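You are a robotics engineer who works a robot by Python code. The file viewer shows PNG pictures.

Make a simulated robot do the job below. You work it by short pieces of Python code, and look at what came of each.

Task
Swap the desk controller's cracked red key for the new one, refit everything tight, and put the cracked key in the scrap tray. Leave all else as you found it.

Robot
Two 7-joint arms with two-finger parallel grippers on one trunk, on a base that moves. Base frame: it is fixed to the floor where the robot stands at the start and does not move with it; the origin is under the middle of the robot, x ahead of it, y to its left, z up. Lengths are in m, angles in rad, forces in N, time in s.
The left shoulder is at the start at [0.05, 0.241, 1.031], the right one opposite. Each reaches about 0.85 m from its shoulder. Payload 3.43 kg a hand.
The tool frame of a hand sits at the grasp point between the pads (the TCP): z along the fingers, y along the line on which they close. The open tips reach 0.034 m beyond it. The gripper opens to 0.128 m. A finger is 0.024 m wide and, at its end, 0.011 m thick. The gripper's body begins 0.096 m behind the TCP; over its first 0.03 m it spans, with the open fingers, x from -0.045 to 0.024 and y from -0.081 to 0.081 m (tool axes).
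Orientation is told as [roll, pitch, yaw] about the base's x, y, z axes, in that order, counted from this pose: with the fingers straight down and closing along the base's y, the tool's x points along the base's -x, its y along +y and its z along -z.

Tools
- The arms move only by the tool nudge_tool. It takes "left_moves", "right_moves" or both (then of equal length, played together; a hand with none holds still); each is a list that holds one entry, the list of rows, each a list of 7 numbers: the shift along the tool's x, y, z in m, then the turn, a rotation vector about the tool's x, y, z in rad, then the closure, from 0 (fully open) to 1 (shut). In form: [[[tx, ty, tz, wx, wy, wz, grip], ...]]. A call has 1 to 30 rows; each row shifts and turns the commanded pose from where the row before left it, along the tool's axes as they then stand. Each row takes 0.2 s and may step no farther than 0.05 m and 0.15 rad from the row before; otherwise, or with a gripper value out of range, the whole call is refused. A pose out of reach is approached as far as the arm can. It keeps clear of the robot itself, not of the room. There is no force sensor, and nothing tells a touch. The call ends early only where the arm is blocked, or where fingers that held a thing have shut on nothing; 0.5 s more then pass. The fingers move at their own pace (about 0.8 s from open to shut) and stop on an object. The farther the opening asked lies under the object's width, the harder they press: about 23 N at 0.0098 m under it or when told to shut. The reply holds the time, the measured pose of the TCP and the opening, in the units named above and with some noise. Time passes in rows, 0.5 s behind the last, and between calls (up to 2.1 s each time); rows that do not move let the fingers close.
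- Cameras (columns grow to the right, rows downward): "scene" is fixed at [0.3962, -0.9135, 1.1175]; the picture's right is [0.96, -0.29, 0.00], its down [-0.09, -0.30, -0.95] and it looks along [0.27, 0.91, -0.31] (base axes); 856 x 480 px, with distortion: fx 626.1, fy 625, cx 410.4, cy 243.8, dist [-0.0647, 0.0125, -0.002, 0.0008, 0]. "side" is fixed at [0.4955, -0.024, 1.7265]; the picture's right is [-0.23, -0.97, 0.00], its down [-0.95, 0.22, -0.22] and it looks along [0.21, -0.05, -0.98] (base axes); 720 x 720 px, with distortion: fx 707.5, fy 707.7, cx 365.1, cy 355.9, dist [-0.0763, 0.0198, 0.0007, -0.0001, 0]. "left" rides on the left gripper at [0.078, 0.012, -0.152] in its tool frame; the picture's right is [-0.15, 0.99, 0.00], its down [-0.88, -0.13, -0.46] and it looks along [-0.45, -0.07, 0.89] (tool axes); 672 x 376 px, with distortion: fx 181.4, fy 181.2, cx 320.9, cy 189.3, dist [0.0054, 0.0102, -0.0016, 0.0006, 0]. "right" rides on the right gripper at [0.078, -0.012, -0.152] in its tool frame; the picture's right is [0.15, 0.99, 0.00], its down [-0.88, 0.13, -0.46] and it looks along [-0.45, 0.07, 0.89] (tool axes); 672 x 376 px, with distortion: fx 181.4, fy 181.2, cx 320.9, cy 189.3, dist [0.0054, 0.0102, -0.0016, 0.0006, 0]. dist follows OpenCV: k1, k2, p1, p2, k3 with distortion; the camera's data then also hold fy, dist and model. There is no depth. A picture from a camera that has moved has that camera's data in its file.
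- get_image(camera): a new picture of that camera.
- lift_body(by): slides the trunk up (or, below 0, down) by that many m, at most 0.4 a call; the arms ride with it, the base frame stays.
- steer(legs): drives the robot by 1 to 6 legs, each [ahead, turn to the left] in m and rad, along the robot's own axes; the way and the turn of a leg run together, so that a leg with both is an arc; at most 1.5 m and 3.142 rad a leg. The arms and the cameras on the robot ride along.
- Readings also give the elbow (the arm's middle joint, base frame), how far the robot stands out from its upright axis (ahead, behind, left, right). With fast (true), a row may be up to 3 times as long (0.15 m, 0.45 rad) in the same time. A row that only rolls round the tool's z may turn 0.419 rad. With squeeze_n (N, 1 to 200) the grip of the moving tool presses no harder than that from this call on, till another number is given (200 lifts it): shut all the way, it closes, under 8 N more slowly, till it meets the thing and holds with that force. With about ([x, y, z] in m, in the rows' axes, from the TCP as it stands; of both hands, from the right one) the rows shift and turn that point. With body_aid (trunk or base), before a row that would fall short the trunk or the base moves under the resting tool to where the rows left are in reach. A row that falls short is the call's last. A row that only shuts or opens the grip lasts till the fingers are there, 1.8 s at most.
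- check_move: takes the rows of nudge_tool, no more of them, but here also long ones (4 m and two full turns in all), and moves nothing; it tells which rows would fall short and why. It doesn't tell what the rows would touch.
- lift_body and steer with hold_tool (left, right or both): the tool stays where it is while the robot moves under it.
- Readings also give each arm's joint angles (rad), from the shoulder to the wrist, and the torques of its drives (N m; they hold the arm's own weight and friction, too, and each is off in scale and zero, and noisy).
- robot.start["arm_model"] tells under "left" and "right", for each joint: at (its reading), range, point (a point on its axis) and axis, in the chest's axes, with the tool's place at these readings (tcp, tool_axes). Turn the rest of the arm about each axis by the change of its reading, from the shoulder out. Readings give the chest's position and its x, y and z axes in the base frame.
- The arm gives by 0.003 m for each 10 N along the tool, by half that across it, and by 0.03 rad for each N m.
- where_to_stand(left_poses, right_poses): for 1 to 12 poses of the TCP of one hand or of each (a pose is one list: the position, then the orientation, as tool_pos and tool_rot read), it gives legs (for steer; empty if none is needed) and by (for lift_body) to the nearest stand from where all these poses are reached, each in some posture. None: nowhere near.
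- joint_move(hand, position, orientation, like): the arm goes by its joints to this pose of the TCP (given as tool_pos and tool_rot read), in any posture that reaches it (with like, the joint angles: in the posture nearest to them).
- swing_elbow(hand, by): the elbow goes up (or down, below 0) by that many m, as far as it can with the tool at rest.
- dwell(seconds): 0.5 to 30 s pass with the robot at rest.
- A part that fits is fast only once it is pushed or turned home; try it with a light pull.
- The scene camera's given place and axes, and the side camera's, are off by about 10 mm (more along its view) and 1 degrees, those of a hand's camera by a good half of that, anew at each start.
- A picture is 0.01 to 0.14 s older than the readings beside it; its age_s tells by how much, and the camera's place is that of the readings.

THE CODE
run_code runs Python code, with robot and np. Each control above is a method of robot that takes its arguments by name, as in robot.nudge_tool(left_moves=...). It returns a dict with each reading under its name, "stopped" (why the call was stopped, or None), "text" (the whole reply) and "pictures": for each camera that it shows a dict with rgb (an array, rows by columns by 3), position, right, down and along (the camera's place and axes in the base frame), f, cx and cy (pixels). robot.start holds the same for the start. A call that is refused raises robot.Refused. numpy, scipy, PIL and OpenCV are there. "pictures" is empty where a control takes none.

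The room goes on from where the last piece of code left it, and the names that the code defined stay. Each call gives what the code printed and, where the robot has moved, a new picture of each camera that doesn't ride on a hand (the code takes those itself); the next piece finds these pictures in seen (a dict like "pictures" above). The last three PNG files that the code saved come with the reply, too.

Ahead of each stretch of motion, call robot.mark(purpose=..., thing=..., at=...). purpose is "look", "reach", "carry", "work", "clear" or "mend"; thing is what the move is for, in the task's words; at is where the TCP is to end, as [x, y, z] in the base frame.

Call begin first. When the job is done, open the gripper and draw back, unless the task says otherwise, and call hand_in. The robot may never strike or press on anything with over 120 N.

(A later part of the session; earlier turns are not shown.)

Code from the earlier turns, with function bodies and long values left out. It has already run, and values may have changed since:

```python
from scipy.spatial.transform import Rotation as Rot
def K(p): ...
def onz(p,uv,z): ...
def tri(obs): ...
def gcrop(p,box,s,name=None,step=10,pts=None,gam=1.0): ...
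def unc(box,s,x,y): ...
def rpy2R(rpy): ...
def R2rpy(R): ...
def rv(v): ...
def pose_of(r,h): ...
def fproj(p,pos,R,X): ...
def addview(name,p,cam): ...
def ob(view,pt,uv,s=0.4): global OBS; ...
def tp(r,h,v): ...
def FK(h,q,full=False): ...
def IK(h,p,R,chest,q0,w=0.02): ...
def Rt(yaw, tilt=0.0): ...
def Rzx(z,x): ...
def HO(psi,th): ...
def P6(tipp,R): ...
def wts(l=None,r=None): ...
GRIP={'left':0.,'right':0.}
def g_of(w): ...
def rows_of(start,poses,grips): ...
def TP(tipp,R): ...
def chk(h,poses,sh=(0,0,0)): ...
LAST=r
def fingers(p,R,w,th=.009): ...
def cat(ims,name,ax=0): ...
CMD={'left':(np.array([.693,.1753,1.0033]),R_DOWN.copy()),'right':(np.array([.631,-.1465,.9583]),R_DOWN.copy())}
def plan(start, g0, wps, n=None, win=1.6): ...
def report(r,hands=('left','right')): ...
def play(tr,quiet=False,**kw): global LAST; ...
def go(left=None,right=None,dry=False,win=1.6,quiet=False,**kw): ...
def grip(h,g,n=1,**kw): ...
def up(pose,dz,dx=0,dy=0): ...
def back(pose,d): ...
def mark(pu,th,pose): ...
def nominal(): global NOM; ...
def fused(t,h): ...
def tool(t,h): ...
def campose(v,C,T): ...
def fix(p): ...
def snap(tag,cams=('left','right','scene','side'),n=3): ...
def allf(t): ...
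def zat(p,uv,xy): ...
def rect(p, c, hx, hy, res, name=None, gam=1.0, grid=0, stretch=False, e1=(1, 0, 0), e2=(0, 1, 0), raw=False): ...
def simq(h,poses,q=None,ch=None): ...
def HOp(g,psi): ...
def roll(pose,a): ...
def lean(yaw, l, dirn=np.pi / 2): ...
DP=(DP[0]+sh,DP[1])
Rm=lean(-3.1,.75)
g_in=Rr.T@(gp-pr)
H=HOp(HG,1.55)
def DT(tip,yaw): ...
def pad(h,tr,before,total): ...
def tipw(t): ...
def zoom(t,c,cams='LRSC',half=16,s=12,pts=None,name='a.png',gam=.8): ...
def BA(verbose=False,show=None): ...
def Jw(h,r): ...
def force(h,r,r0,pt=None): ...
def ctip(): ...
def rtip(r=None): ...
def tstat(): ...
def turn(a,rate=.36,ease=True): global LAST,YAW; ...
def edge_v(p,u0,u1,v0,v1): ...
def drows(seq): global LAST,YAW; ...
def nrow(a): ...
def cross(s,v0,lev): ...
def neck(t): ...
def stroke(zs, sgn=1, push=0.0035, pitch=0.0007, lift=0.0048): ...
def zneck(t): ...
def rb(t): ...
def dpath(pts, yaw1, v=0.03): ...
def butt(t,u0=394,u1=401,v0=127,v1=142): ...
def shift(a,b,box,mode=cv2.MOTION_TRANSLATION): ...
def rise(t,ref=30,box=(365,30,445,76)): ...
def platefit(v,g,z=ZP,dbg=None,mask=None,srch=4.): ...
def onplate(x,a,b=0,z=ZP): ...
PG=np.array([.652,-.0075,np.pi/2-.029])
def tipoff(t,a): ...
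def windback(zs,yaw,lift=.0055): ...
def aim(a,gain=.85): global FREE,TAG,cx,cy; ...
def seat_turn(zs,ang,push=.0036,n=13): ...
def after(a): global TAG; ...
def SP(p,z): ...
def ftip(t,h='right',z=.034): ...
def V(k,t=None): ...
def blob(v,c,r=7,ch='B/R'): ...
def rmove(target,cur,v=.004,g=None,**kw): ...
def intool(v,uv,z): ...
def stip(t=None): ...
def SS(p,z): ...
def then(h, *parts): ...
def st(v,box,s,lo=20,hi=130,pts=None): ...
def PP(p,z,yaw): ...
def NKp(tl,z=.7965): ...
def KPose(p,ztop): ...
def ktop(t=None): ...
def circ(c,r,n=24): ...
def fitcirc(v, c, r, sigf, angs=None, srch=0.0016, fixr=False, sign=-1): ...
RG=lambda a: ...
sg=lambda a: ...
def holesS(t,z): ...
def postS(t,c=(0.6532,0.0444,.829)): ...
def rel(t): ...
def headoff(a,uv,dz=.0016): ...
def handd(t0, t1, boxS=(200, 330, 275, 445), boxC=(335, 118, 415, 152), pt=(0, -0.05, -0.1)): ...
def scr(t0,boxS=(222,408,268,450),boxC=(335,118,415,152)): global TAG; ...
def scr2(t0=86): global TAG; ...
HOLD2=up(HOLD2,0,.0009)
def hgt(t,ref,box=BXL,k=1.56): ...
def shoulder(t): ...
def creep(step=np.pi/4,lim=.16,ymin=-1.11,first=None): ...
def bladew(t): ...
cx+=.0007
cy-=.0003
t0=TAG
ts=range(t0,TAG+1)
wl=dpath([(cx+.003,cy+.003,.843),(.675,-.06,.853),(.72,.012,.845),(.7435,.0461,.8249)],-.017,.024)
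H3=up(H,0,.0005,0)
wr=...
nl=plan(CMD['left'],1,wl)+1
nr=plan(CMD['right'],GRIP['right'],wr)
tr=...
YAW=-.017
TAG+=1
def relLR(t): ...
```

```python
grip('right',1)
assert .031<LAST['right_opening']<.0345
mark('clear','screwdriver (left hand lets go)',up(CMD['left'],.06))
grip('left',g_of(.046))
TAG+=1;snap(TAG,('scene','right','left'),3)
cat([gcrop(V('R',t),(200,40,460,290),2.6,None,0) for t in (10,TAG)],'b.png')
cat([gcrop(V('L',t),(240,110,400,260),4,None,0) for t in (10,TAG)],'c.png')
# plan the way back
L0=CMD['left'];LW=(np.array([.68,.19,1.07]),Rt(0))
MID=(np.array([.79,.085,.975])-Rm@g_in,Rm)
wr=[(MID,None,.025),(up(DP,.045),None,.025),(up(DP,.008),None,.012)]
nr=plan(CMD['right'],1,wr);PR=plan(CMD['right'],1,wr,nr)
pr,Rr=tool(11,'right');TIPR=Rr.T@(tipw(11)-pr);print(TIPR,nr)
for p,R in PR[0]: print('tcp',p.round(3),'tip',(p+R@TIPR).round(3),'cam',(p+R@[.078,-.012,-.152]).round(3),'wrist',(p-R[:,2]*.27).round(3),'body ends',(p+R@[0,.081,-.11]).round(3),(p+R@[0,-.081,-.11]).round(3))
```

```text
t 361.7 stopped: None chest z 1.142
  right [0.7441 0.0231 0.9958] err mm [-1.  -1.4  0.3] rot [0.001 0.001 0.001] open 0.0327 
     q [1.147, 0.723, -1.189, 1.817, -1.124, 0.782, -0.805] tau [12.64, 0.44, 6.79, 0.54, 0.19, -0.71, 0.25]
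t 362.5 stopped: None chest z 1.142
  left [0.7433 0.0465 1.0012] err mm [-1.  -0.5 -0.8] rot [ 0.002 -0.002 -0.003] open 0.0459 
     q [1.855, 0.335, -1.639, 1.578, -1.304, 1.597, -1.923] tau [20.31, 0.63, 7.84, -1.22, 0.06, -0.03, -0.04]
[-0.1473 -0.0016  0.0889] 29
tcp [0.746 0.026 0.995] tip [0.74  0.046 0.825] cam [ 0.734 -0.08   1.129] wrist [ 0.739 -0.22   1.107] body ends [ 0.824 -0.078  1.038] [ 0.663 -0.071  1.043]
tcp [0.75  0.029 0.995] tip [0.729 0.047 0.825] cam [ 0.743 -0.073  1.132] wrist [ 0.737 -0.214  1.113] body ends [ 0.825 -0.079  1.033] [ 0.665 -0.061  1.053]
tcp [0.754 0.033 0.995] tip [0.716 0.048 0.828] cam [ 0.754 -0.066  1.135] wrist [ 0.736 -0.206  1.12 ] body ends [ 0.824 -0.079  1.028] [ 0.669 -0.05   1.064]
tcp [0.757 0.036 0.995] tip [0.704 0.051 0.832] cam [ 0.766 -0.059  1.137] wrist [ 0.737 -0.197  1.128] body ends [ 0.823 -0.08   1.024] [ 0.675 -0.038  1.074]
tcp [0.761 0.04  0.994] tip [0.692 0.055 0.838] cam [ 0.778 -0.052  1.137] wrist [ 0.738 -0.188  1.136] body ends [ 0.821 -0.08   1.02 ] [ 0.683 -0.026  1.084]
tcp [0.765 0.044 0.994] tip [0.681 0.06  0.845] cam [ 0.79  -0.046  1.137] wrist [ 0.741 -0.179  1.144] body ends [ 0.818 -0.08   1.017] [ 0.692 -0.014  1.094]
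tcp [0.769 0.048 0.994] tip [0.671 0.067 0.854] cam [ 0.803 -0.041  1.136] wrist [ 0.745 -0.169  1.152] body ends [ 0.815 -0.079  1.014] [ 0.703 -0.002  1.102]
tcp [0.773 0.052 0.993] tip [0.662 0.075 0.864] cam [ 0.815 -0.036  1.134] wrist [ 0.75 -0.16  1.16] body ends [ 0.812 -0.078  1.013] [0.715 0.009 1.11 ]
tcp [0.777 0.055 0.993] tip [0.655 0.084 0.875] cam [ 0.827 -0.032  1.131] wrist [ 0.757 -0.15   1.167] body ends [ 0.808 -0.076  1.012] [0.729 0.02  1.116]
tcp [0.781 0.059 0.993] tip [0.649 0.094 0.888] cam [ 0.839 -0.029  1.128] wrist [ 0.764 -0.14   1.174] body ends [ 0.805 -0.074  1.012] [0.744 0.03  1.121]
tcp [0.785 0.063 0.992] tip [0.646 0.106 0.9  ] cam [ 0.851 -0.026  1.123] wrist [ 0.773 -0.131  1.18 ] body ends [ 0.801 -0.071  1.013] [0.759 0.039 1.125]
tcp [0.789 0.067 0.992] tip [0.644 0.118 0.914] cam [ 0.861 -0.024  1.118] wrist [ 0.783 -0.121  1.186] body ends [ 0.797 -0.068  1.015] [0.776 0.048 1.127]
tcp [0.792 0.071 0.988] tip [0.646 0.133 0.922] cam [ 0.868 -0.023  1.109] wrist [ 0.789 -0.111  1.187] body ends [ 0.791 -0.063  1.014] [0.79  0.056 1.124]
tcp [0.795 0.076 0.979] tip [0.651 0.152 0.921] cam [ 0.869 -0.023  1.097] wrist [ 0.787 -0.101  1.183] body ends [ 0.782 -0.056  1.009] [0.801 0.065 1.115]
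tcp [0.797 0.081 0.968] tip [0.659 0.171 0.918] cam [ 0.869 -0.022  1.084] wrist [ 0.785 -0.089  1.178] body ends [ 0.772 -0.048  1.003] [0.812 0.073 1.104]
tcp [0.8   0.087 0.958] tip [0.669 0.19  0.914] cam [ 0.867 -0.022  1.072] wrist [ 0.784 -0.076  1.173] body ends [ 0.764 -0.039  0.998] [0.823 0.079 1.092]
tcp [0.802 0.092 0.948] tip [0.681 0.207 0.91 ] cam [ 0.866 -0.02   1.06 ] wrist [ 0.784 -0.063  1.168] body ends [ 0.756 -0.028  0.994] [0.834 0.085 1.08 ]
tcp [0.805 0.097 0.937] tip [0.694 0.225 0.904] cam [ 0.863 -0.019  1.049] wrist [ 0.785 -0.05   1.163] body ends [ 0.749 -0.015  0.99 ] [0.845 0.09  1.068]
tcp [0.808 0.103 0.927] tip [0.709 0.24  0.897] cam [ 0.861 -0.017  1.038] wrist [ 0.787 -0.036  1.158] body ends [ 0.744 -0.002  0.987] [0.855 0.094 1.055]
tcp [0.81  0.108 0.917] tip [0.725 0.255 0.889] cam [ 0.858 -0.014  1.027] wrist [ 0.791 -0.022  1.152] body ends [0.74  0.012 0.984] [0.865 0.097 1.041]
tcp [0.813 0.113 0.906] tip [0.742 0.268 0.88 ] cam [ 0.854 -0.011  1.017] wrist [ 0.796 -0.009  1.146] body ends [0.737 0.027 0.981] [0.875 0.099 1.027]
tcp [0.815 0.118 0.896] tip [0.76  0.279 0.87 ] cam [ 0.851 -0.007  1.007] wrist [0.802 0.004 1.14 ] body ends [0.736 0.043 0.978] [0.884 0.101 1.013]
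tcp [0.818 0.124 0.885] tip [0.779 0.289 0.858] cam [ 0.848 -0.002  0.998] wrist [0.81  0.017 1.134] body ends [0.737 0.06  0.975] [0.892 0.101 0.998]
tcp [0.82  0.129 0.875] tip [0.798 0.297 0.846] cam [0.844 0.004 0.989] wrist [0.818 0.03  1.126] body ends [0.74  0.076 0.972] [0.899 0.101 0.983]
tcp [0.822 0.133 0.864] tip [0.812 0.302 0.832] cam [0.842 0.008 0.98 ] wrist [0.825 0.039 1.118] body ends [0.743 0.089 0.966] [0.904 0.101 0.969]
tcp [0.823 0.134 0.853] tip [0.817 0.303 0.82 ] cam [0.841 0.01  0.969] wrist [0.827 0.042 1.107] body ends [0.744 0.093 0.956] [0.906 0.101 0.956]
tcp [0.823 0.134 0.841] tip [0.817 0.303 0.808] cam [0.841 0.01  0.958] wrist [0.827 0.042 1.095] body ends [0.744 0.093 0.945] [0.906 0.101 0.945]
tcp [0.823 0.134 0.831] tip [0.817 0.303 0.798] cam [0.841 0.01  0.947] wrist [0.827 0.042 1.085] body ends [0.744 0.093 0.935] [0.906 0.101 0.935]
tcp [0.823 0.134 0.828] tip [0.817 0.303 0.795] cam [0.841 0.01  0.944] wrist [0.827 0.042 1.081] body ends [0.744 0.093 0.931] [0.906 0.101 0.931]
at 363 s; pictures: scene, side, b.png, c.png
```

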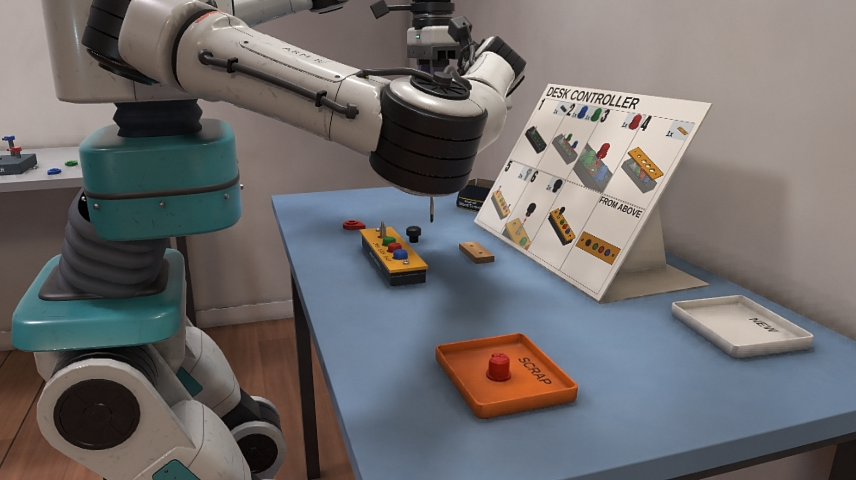

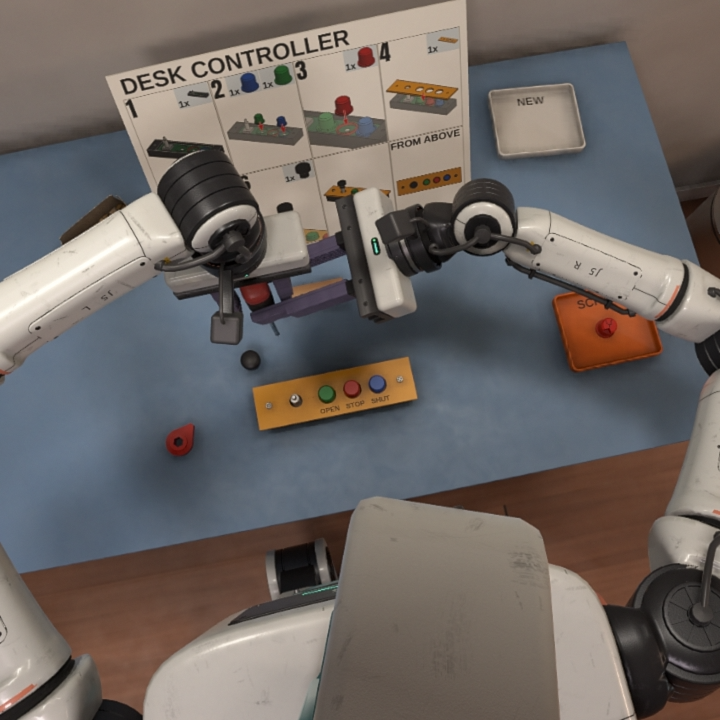

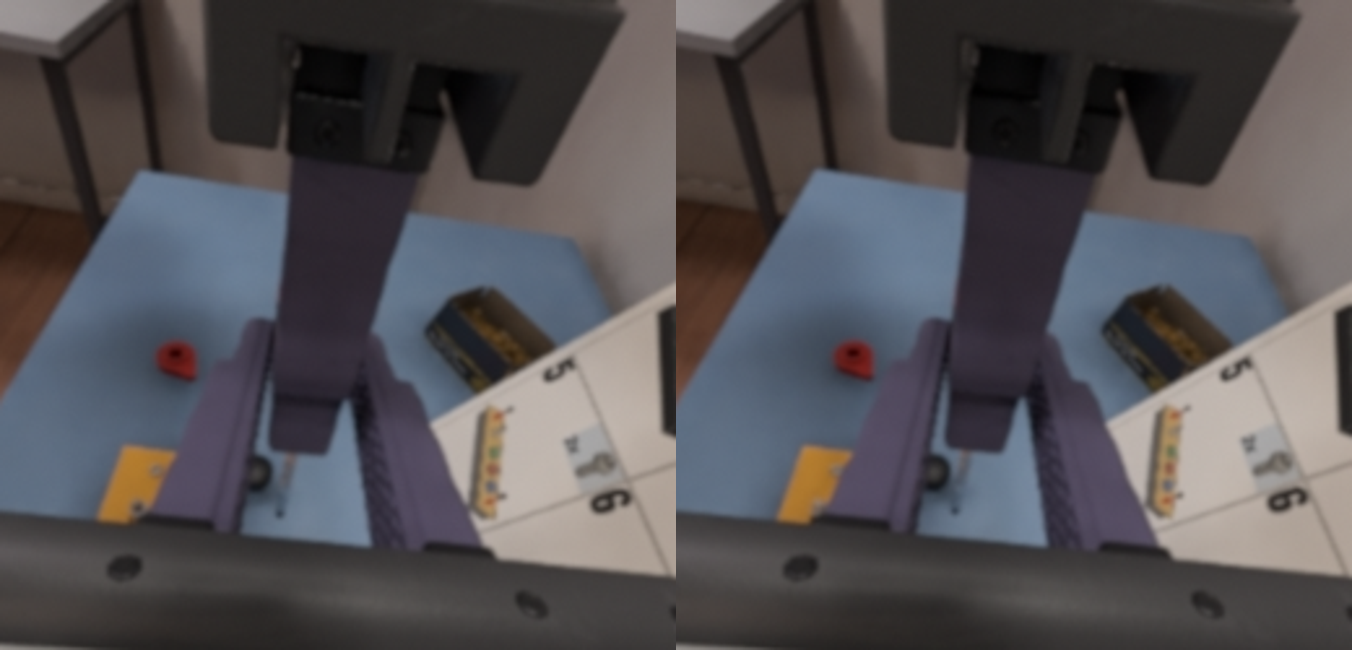

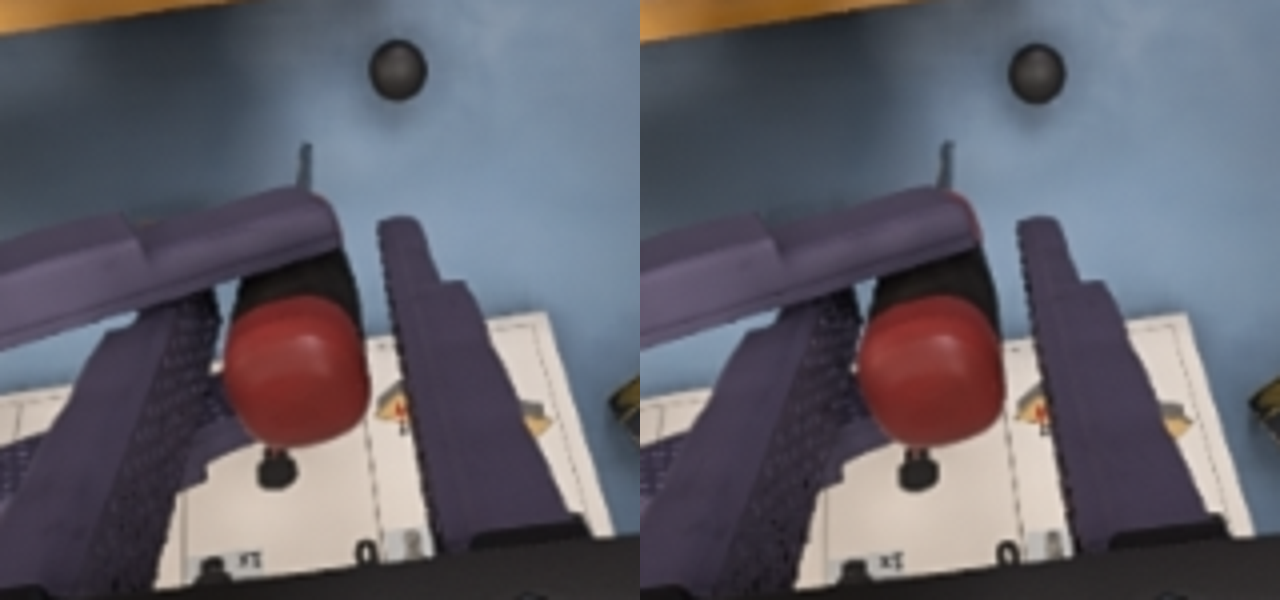

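```python
wl=[(up(L0,.03),None,.012),(up(L0,.078),None,.02),((np.array([.728,.085,1.088]),Rt(-.01)),None,.028),(LW,None,.03)]
nl=plan(CMD['left'],GRIP['left'],wl);PLf=plan(CMD['left'],GRIP['left'],wl,nl)
for p,R in PLf[0]: print(p.round(3))
txt=chk('right',PR[0]);print(txt)
assert 'every row' in txt
mark('carry','screwdriver (back to its place)',DP)
tr={'left':pad('left',PLf,0,nr+9),'right':pad('right',PR,9,nr+9)}
play(tr)
TAG+=1;snap(TAG,('scene','right','left','side'),3);R0=LAST
print(tool(7,'right')[0],tool(TAG,'right')[0],Rot.from_matrix(tool(TAG,'right')[1]@tool(7,'right')[1].T).as_rotvec())
cat([gcrop(V('L',t),(220,150,420,300),3.5,None,0) for t in (7,TAG)],'a.png')
cat([gcrop(V('R',t),(240,100,400,260),4,None,0) for t in (7,TAG)],'b.png')
cat([gcrop(V('C',t),(410,160,510,250),7,None,10) for t in (7,TAG)],'c.png')
```

```text
[0.744 0.047 1.006]
[0.744 0.047 1.016]
[0.744 0.047 1.029]
[0.744 0.047 1.045]
[0.744 0.047 1.065]
[0.74  0.056 1.08 ]
[0.731 0.079 1.086]
[0.719 0.105 1.085]
[0.707 0.131 1.08 ]
[0.695 0.158 1.075]
[0.684 0.181 1.071]
[0.68 0.19 1.07]
right hand would fall short: row 16, 17, 18, 19, 20, 21, 22, 23, 24, 25, 26, 27, 28, 29 (row 16: the arm would meet the other arm; short by 0.011 m and 0.14 rad; no clear posture reaches the last pose from here; it does with the base 0.2 m ahead and 0.0 to the left; it does with the tool turned by [0.262, 0.017, 0.0] rad about the base axes; with body_aid the robot looks for a place from which the rows are in reach)
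Traceback (most recent call last):
  File "code131", line 5, in <module>
    assert 'every row' in txt
           ^^^^^^^^^^^^^^^^^^
AssertionError
at 363 s; pictures: scene, side
```

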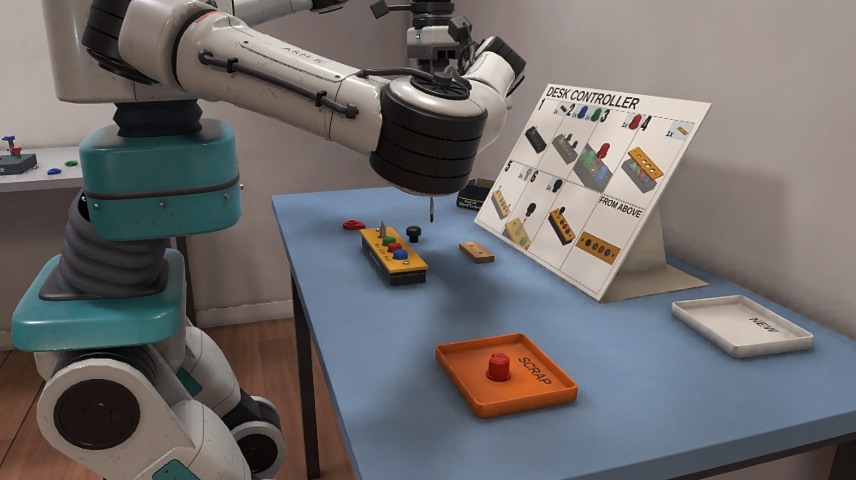

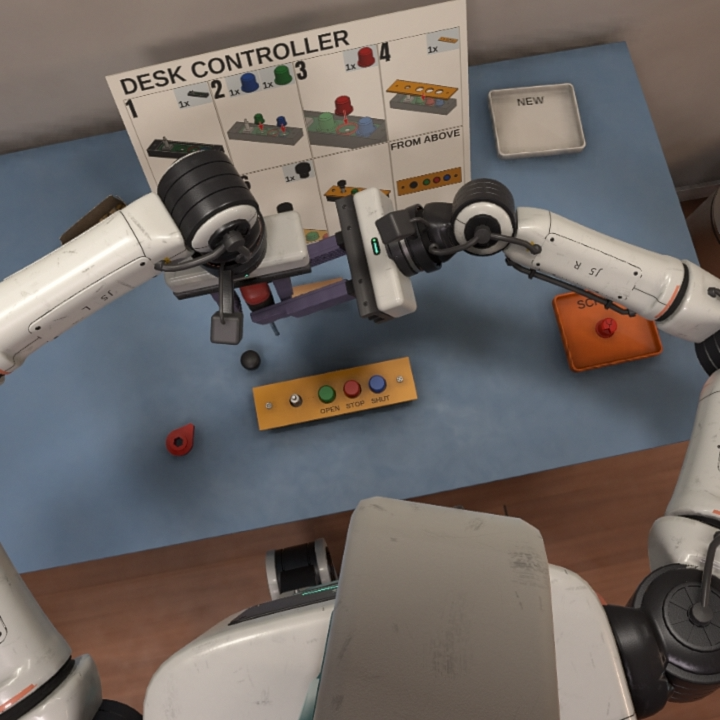

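```python
tr={'left':pad('left',PLf,0,nr+9),'right':pad('right',PR,9,nr+9)}
def chk2(tr):
    n=len(next(iter(tr.values()))[0]);st_=int(np.ceil(n/30));idx=sorted(set(range(n-1,-1,-st_)))
    return robot.check_move(**{h+'_moves':[rows_of(CMD[h],[P_[i] for i in idx],[G[i] for i in idx])] for h,(P_,G) in tr.items()})['text']
txt=chk2(tr);print(txt)
assert 'every row' in txt
mark('carry','screwdriver (back to its place)',DP)
play(tr)
TAG+=1;snap(TAG,('scene','right','left','side'),3);R0=LAST
print(tool(7,'right')[0],tool(TAG,'right')[0],Rot.from_matrix(tool(TAG,'right')[1]@tool(7,'right')[1].T).as_rotvec())
cat([gcrop(V('L',t),(220,150,420,300),3.5,None,0) for t in (7,TAG)],'a.png')
cat([gcrop(V('R',t),(240,100,400,260),4,None,0) for t in (7,TAG)],'b.png')
cat([gcrop(V('C',t),(410,160,510,250),7,None,10) for t in (7,TAG)],'c.png')
```

```text
every row is in reach
t 370.8 stopped: None chest z 1.1436
  left [0.6806 0.1897 1.0691] err mm [ 0.6 -0.3 -0.9] rot [-0.002 -0.001 -0.002] open 0.0459 
     q [1.998, 0.81, -1.552, 1.929, -1.173, 1.768, -1.983] tau [16.21, -1.65, 7.26, -1.35, 0.04, 0.04, 0.04]
  right [0.8247 0.1359 0.8281] err mm [1.7 1.5 0.3] rot [0.002 0.002 0.003] open 0.0327 
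     q [1.525, -0.173, -1.911, 0.787, -1.108, 1.042, 2.363] tau [16.96, -0.38, 4.75, -1.8, -0.04, -0.37, 0.27]
[0.823  0.1338 0.8179] [0.8247 0.1356 0.8279] [ 0.0059  0.0033 -0.0025]
at 371 s; pictures: scene, side, a.png, b.png, c.png
```

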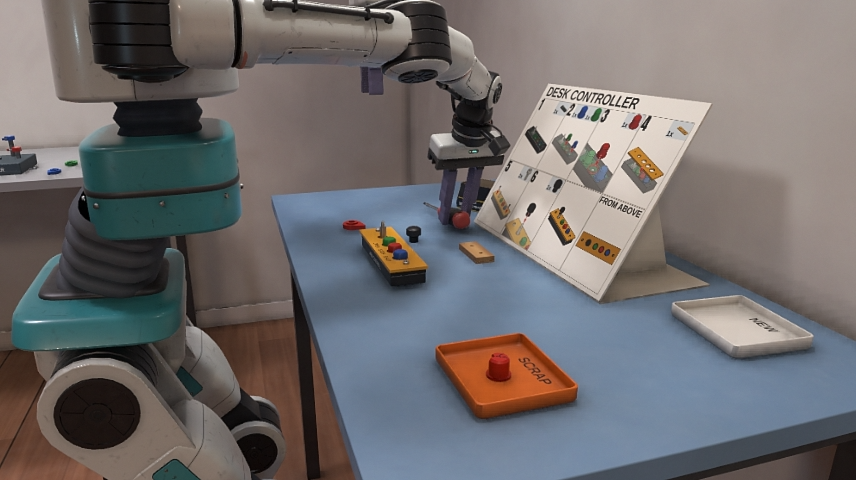

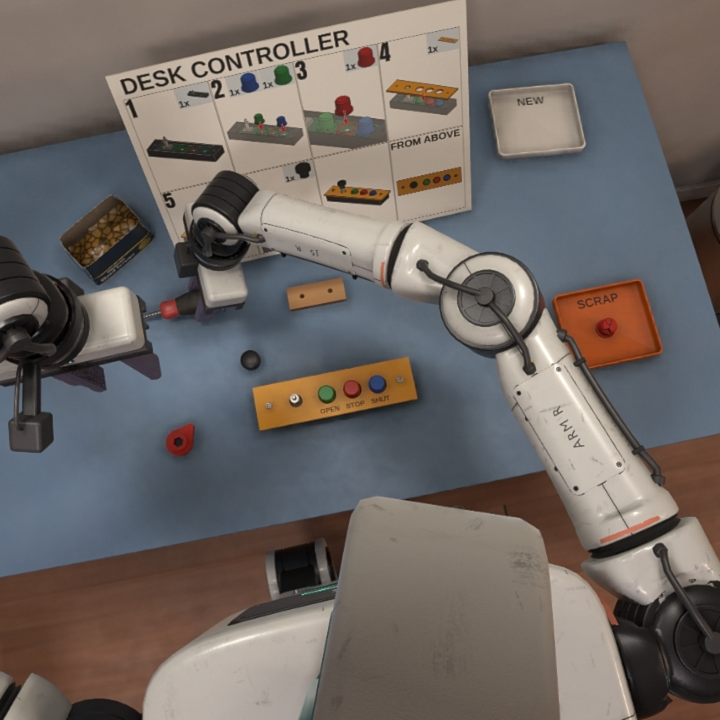

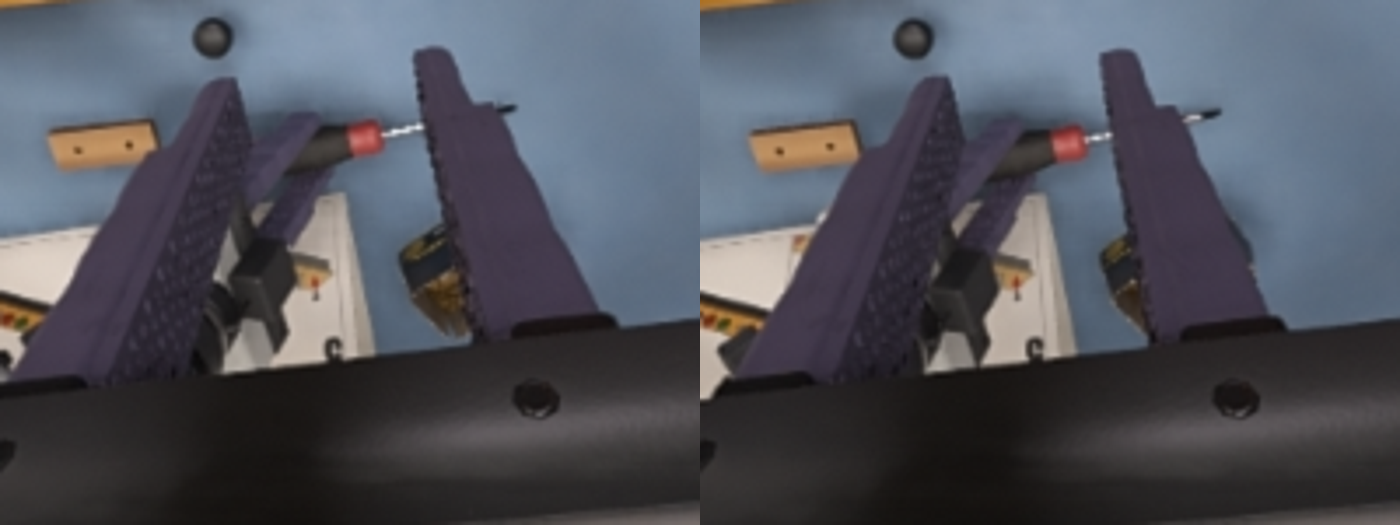

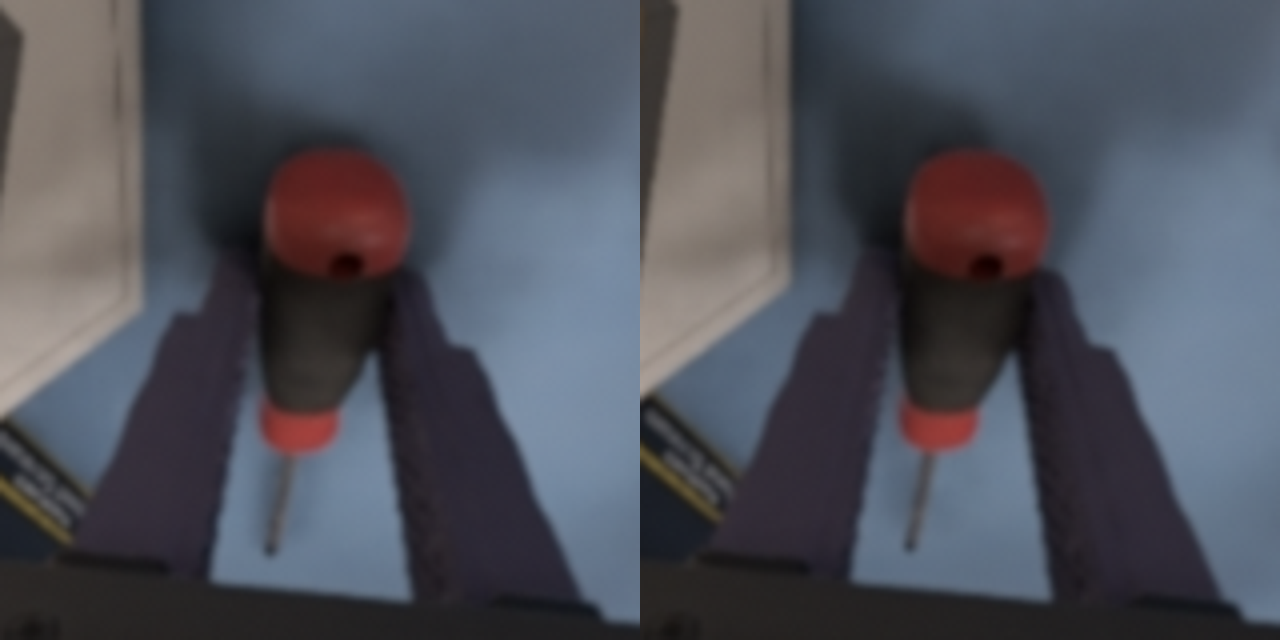

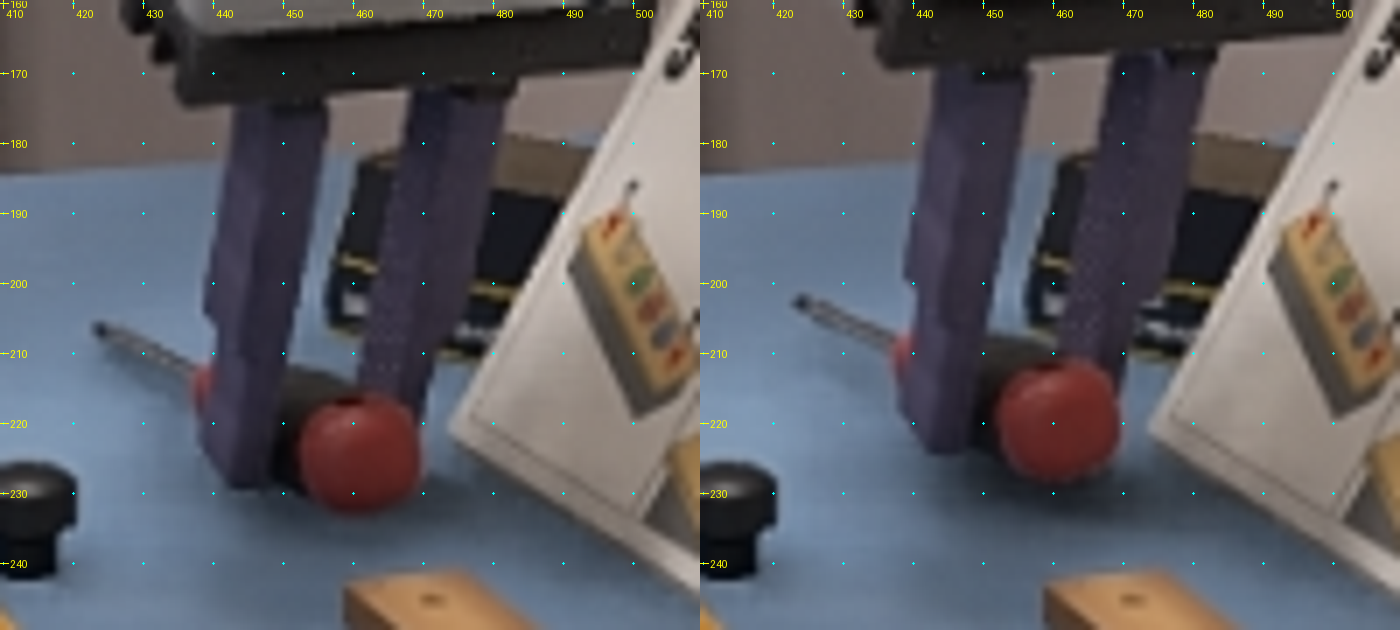

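```python
DPn=up(CMD['right'],-.0088,-.0008,-.001)
go(None,[(DPn,None,.004)],win=1)
print('F',force('right',LAST,R0,(0,0,.025)).round(1))
TAG+=1;snap(TAG,('scene',),3)
d=shift(V('C',7),V('C'),(449,212,473,237));print('butt vs start',d.round(2))
cat([gcrop(V('C',t),(410,160,510,250),7,None,10) for t in (7,TAG)],'c.png')
if d[1]>-.7:
    mark('clear','screwdriver',up(DPn,.05))
    grip('right',g_of(.05))
# knob's place, from the side camera
print(fitcirc(V('S',TAG-1),(0.7245,0.094,.803),.0135,lambda a:a[...,2],sign=1),fitcirc(V('S',6),(0.7245,0.094,.803),.0135,lambda a:a[...,2],sign=1))
print(rel(TAG-1))
for t in (3,4,5): print(t,tool(t,'left')[0])
cat([gcrop(V('L',t),(285,140,350,205),7,None,10,gam=.6) for t in (3,4,5)],'a.png')
cat([gcrop(V('C',t),(355,190,435,260),6,None,10,gam=.6) for t in (1,3,4)],'b.png')
```

```text
t 372.0 stopped: None chest z 1.1436
  right [0.8243 0.1336 0.8192] err mm [2.1 0.2 0.2] rot [0.002 0.    0.002] open 0.0327 
     q [1.513, -0.168, -1.916, 0.792, -1.115, 1.028, 2.358] tau [15.83, -0.54, 4.82, -2.22, -0.01, -0.3, 0.2]
F [ 0.  -0.   0.4]
butt vs start [0.14 0.1 ]
t 372.7 stopped: None chest z 1.1436
  right [0.8244 0.1336 0.8192] err mm [2.2 0.2 0.2] rot [0.002 0.    0.002] open 0.0496 
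     q [1.513, -0.166, -1.916, 0.792, -1.115, 1.028, 2.358] tau [16.25, -0.99, 4.56, -2.04, -0.06, -0.22, 0.25]
(array([0.7239, 0.093 , 0.803 ]), np.float64(0.01382)) (array([0.7239, 0.093 , 0.803 ]), np.float64(0.0138))
(array([ 0.6526, -0.0079,  1.542 ]), 183, array([0.6547, 0.044 ]), array([-0.57,  0.05]))
3 [0.6518 0.0441 0.8696]
4 [0.6535 0.0429 0.8795]
5 [0.7248 0.094  0.8247]
at 373 s; pictures: scene, side, c.png, a.png, b.png
```

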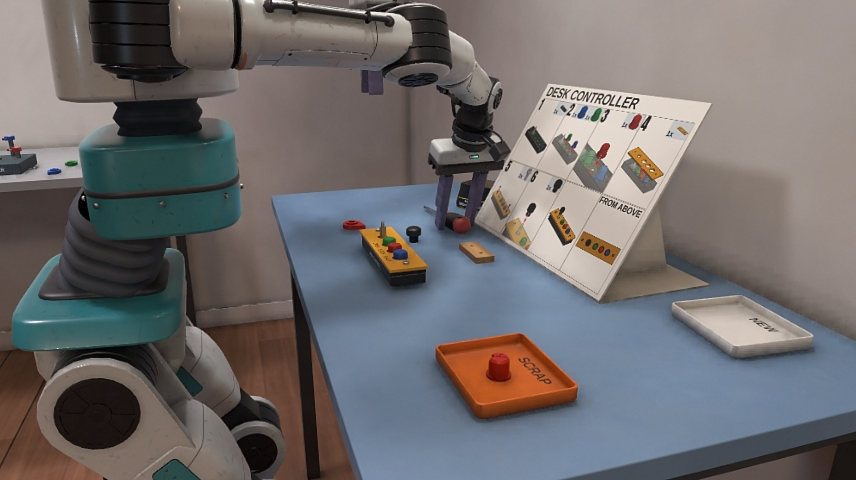

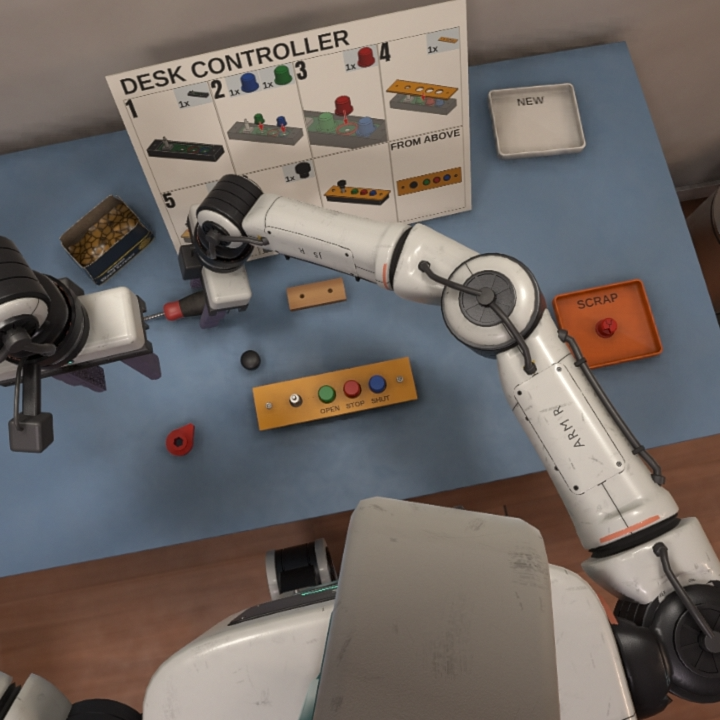

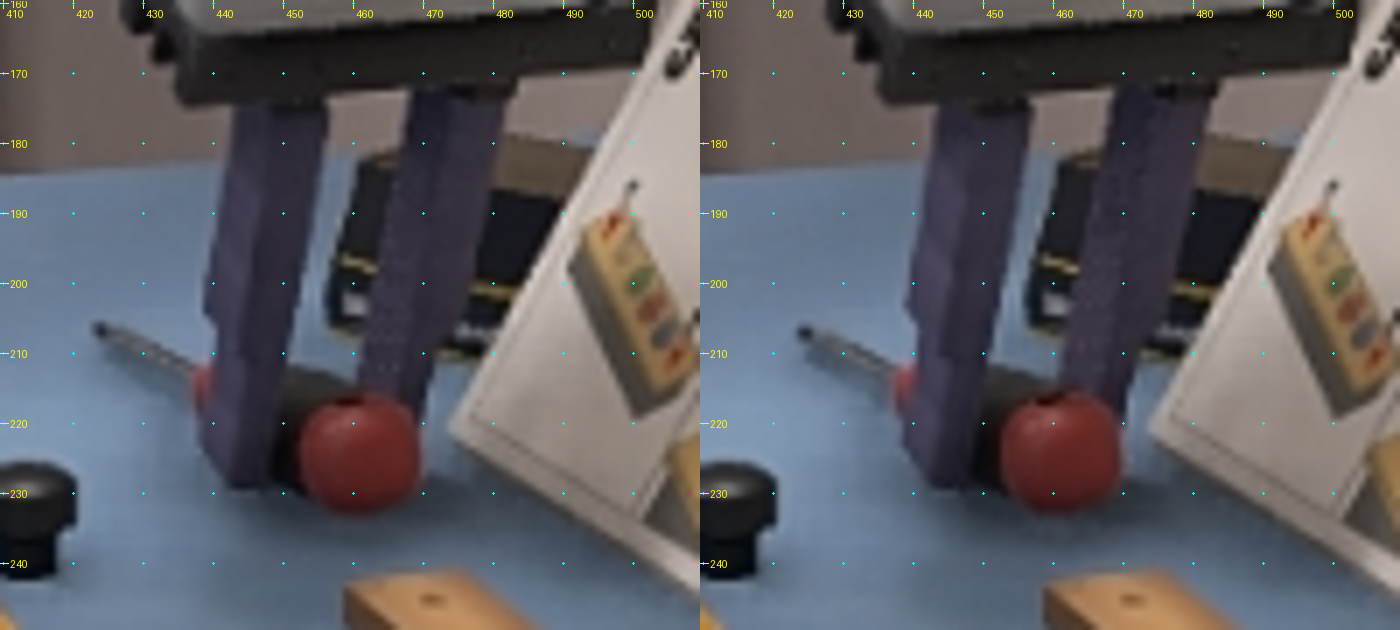

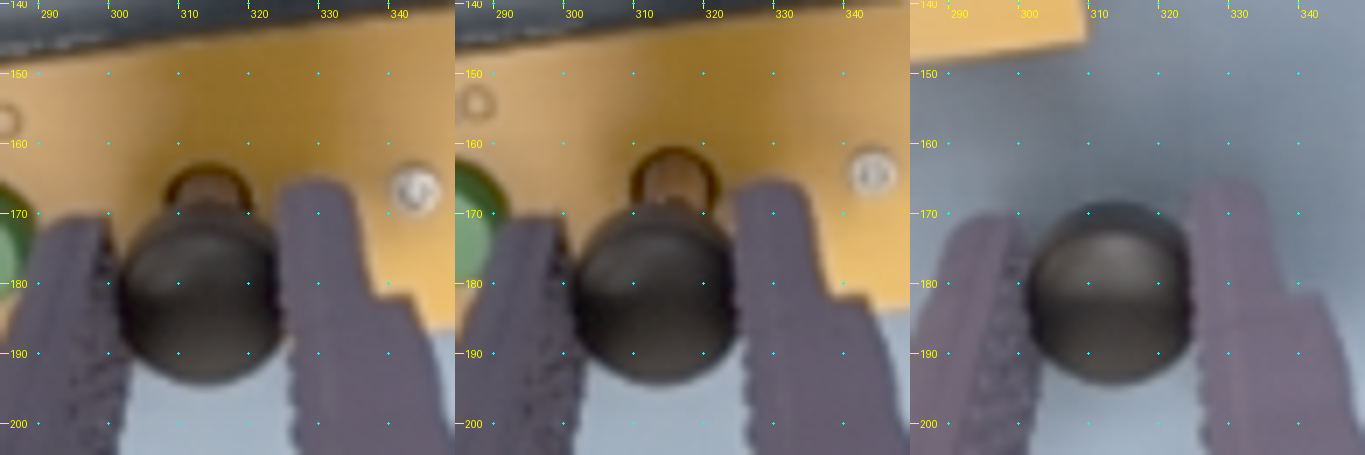

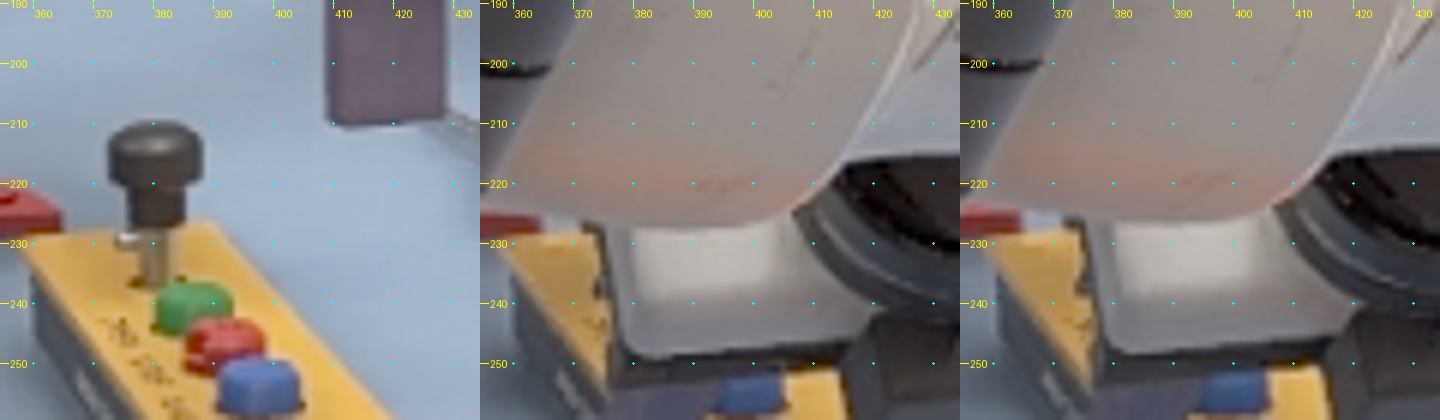

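```python
P0=CMD['right'];RE=(np.array([.735,-.21,.95]),P0[1])
wr=[(up(P0,.02),None,.01),(up(P0,.055,-.006,-.01),g_of(.06),.02),((np.array([.785,.02,.92]),P0[1]),g_of(.08),.035),(RE,None,.035)]
KP2=(np.array([.724,.0937,.8222]),Rt(0))
wl=[(up(KP2,.11,-.008,.02),None,.03),(up(KP2,.04),None,.025),(KP2,g_of(.042),.011)]
nr=plan(CMD['right'],GRIP['right'],wr);nl=plan(CMD['left'],GRIP['left'],wl);N=max(nr,nl+7)
tr={'right':pad('right',plan(CMD['right'],GRIP['right'],wr,nr),0,N),'left':pad('left',plan(CMD['left'],GRIP['left'],wl,nl),7,N)}
for a,b in zip(tr['left'][0],tr['right'][0]): print(a[0].round(3),b[0].round(3))
txt=chk2(tr);print(txt);assert 'every row' in txt
mark('reach','knob',KP2)
play(tr)
TAG+=1;snap(TAG,('scene','right','left','side'),4);print(TAG,tool(TAG,'left')[0])
cat([gcrop(V('L',t),(280,140,355,205),9,None,10,gam=.6) for t in (5,TAG)],'a.png')
print('knob in L vs when held',shift(V('L',5),V('L'),(304,164,324,199)).round(2))
gcrop(V('C'),(355,190,450,270),9,'b.png',10,gam=.7)
```

```text
[0.68 0.19 1.07] [0.822 0.133 0.822]
[0.68 0.19 1.07] [0.822 0.133 0.83 ]
[0.68 0.19 1.07] [0.821 0.132 0.843]
[0.68 0.19 1.07] [0.819 0.127 0.86 ]
[0.68 0.19 1.07] [0.813 0.114 0.876]
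[0.68 0.19 1.07] [0.805 0.086 0.89 ]
[0.68 0.19 1.07] [0.796 0.056 0.904]
[0.682 0.186 1.062] [0.787 0.026 0.916]
[0.688 0.174 1.041] [ 0.779 -0.006  0.923]
[0.694 0.16  1.016] [ 0.772 -0.039  0.928]
[0.701 0.146 0.991] [ 0.765 -0.072  0.932]
[0.707 0.133 0.967] [ 0.758 -0.105  0.936]
[0.713 0.12  0.942] [ 0.751 -0.138  0.941]
[0.718 0.11  0.918] [ 0.743 -0.171  0.945]
[0.72  0.103 0.895] [ 0.737 -0.199  0.949]
[0.723 0.097 0.873] [ 0.735 -0.21   0.95 ]
[0.724 0.094 0.856] [ 0.735 -0.21   0.95 ]
[0.724 0.094 0.845] [ 0.735 -0.21   0.95 ]
[0.724 0.094 0.835] [ 0.735 -0.21   0.95 ]
[0.724 0.094 0.826] [ 0.735 -0.21   0.95 ]
[0.724 0.094 0.822] [ 0.735 -0.21   0.95 ]
every row is in reach
t 377.4 stopped: None chest z 1.1425
  right [ 0.7333 -0.2108  0.9511] err mm [-1.7 -0.8  1.1] rot [0.004 0.003 0.004] open 0.0801 
     q [1.962, 0.988, -1.979, 1.827, -1.105, 1.218, 2.238] tau [11.31, -3.08, 6.28, -2.07, -0.01, -0.2, 0.25]
  left [0.7257 0.0942 0.8216] err mm [ 1.7  0.5 -0.6] rot [-0.    -0.003 -0.004] open 0.0426 
     q [1.545, 0.48, -1.81, 1.751, -1.642, 1.328, -1.862] tau [20.32, -0.2, 7.87, 0.34, 0.0, -0.04, 0.06]
141 [0.7256 0.0938 0.8211]
knob in L vs when held [ 0.31 -0.13]
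at 377 s; pictures: scene, side, a.png, b.png
```

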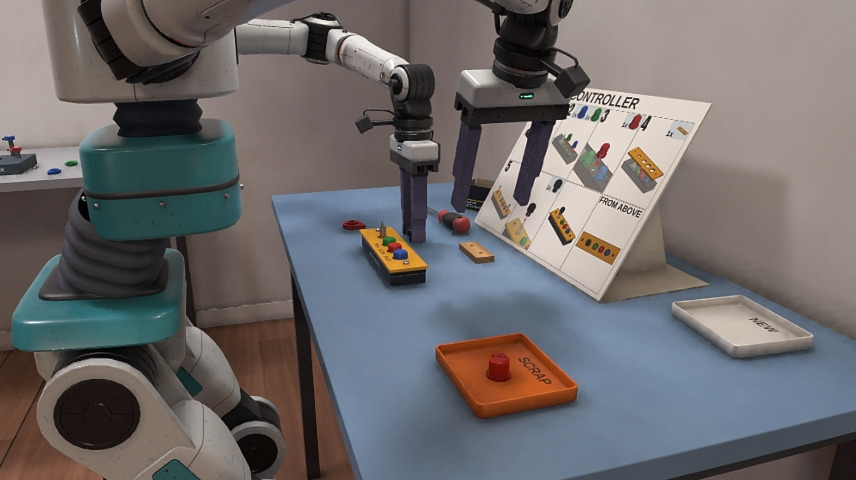

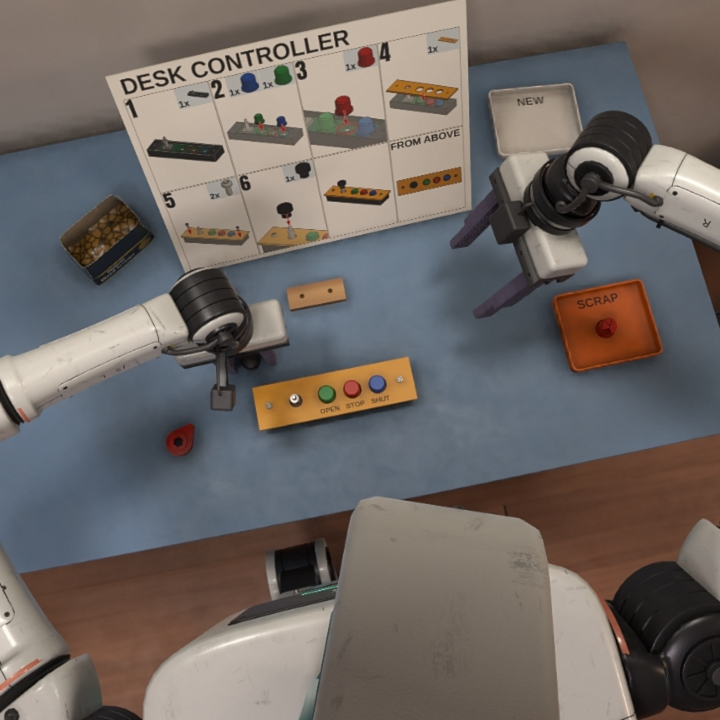

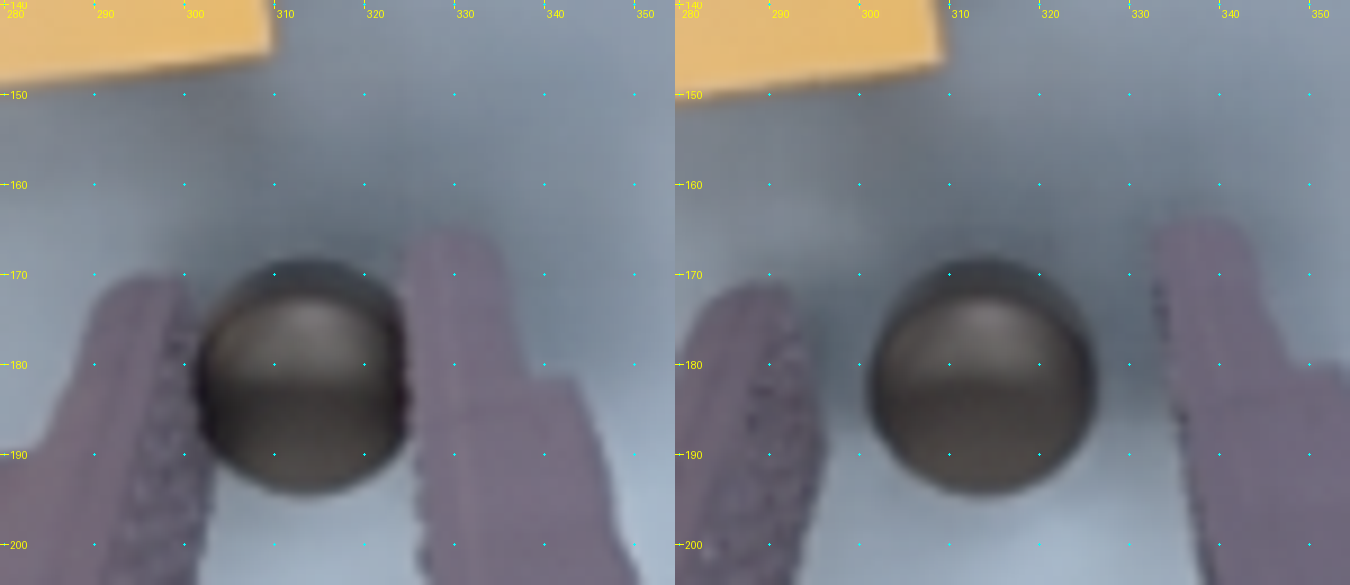

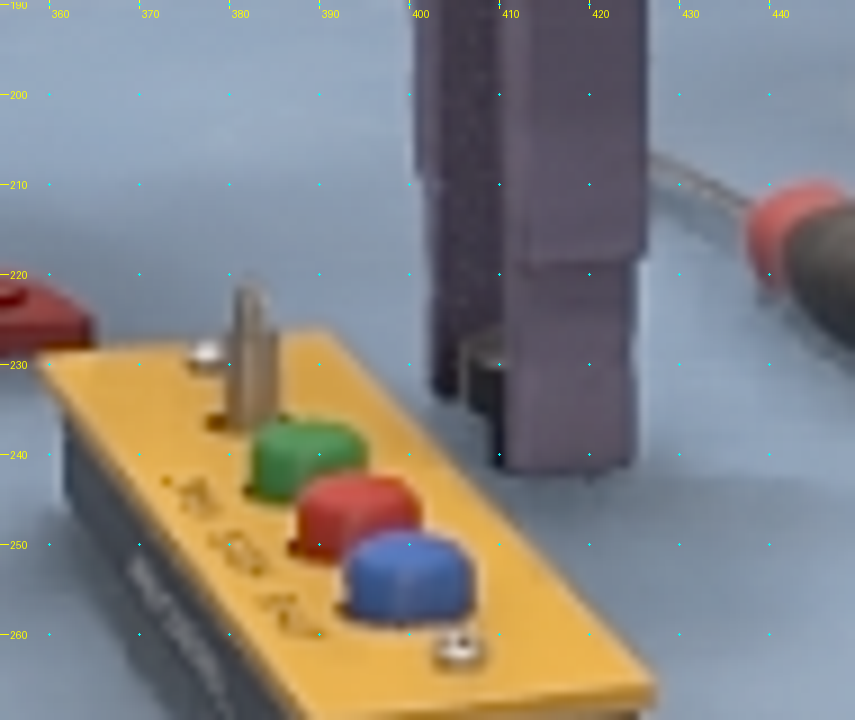

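```python
PST=postS(TAG);print(PST)
grip('left',1)
assert .023<LAST['left_opening']<.028
K0=CMD['left'];kx,ky=.6549,.0447
KH=(np.array([kx,ky,.8835]),Rt(0))
mark('carry','knob',up(KH,-.014))
go([(up(K0,.015),None,.012),((np.array([.716,.089,.875]),Rt(0)),None,.022),((np.array([.69,.07,.897]),Rt(0)),None,.02),(up(KH,.014),None,.018),(KH,None,.006)])
FREE=LAST
TAG+=1;snap(TAG,('scene','right','left','side'),8);print(TAG,tool(TAG,'left')[0])
print('knob in L vs when held',shift(V('L',5),V('L'),(304,174,324,199)).round(2))
cat([gcrop(V('L',t),(285,140,350,205),10,None,10,gam=.6) for t in (4,TAG)],'a.png')
cat([gcrop(V('C',t),(366,200,398,242),18,None,5,gam=.6) for t in (1,TAG)],'b.png')
zoom(TAG,np.r_[PST[:2],.84],'RS',18,16,None,'c.png',gam=.6)
def tcprel(t):
    x=platefit(V('L',t),PG)[0];p,R=tool(t,'left');return ((p+R@[0,0,.041]-onplate(x,.052))*1e3).round(2)
print([tcprel(t) for t in (3,4,TAG)])
```

```text
[0.6546 0.044  0.829 ]
t 378.1 stopped: None chest z 1.1425
  left [0.7257 0.0942 0.8217] err mm [ 1.7  0.5 -0.5] rot [-0.    -0.003 -0.004] open 0.0252 
     q [1.545, 0.48, -1.808, 1.751, -1.642, 1.328, -1.862] tau [19.98, -0.43, 8.09, 0.26, -0.01, 0.03, 0.03]
t 380.7 stopped: None chest z 1.1419
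  left [0.6554 0.0455 0.8829] err mm [ 0.5  0.8 -0.6] rot [-0.    -0.003 -0.004] open 0.0252 
     q [1.663, 0.391, -1.737, 1.962, -1.543, 1.417, -1.583] tau [17.76, -0.79, 7.59, -0.29, -0.06, -0.06, 0.06]
142 [0.6557 0.0449 0.8834]
knob in L vs when held [-0.04 -0.37]
[array([ 0.2 , -0.07, 17.96]), array([-0.45, -1.51, 27.9 ]), array([ 2.01,  0.07, 31.83])]
at 381 s; pictures: scene, side, a.png, b.png, c.png
```

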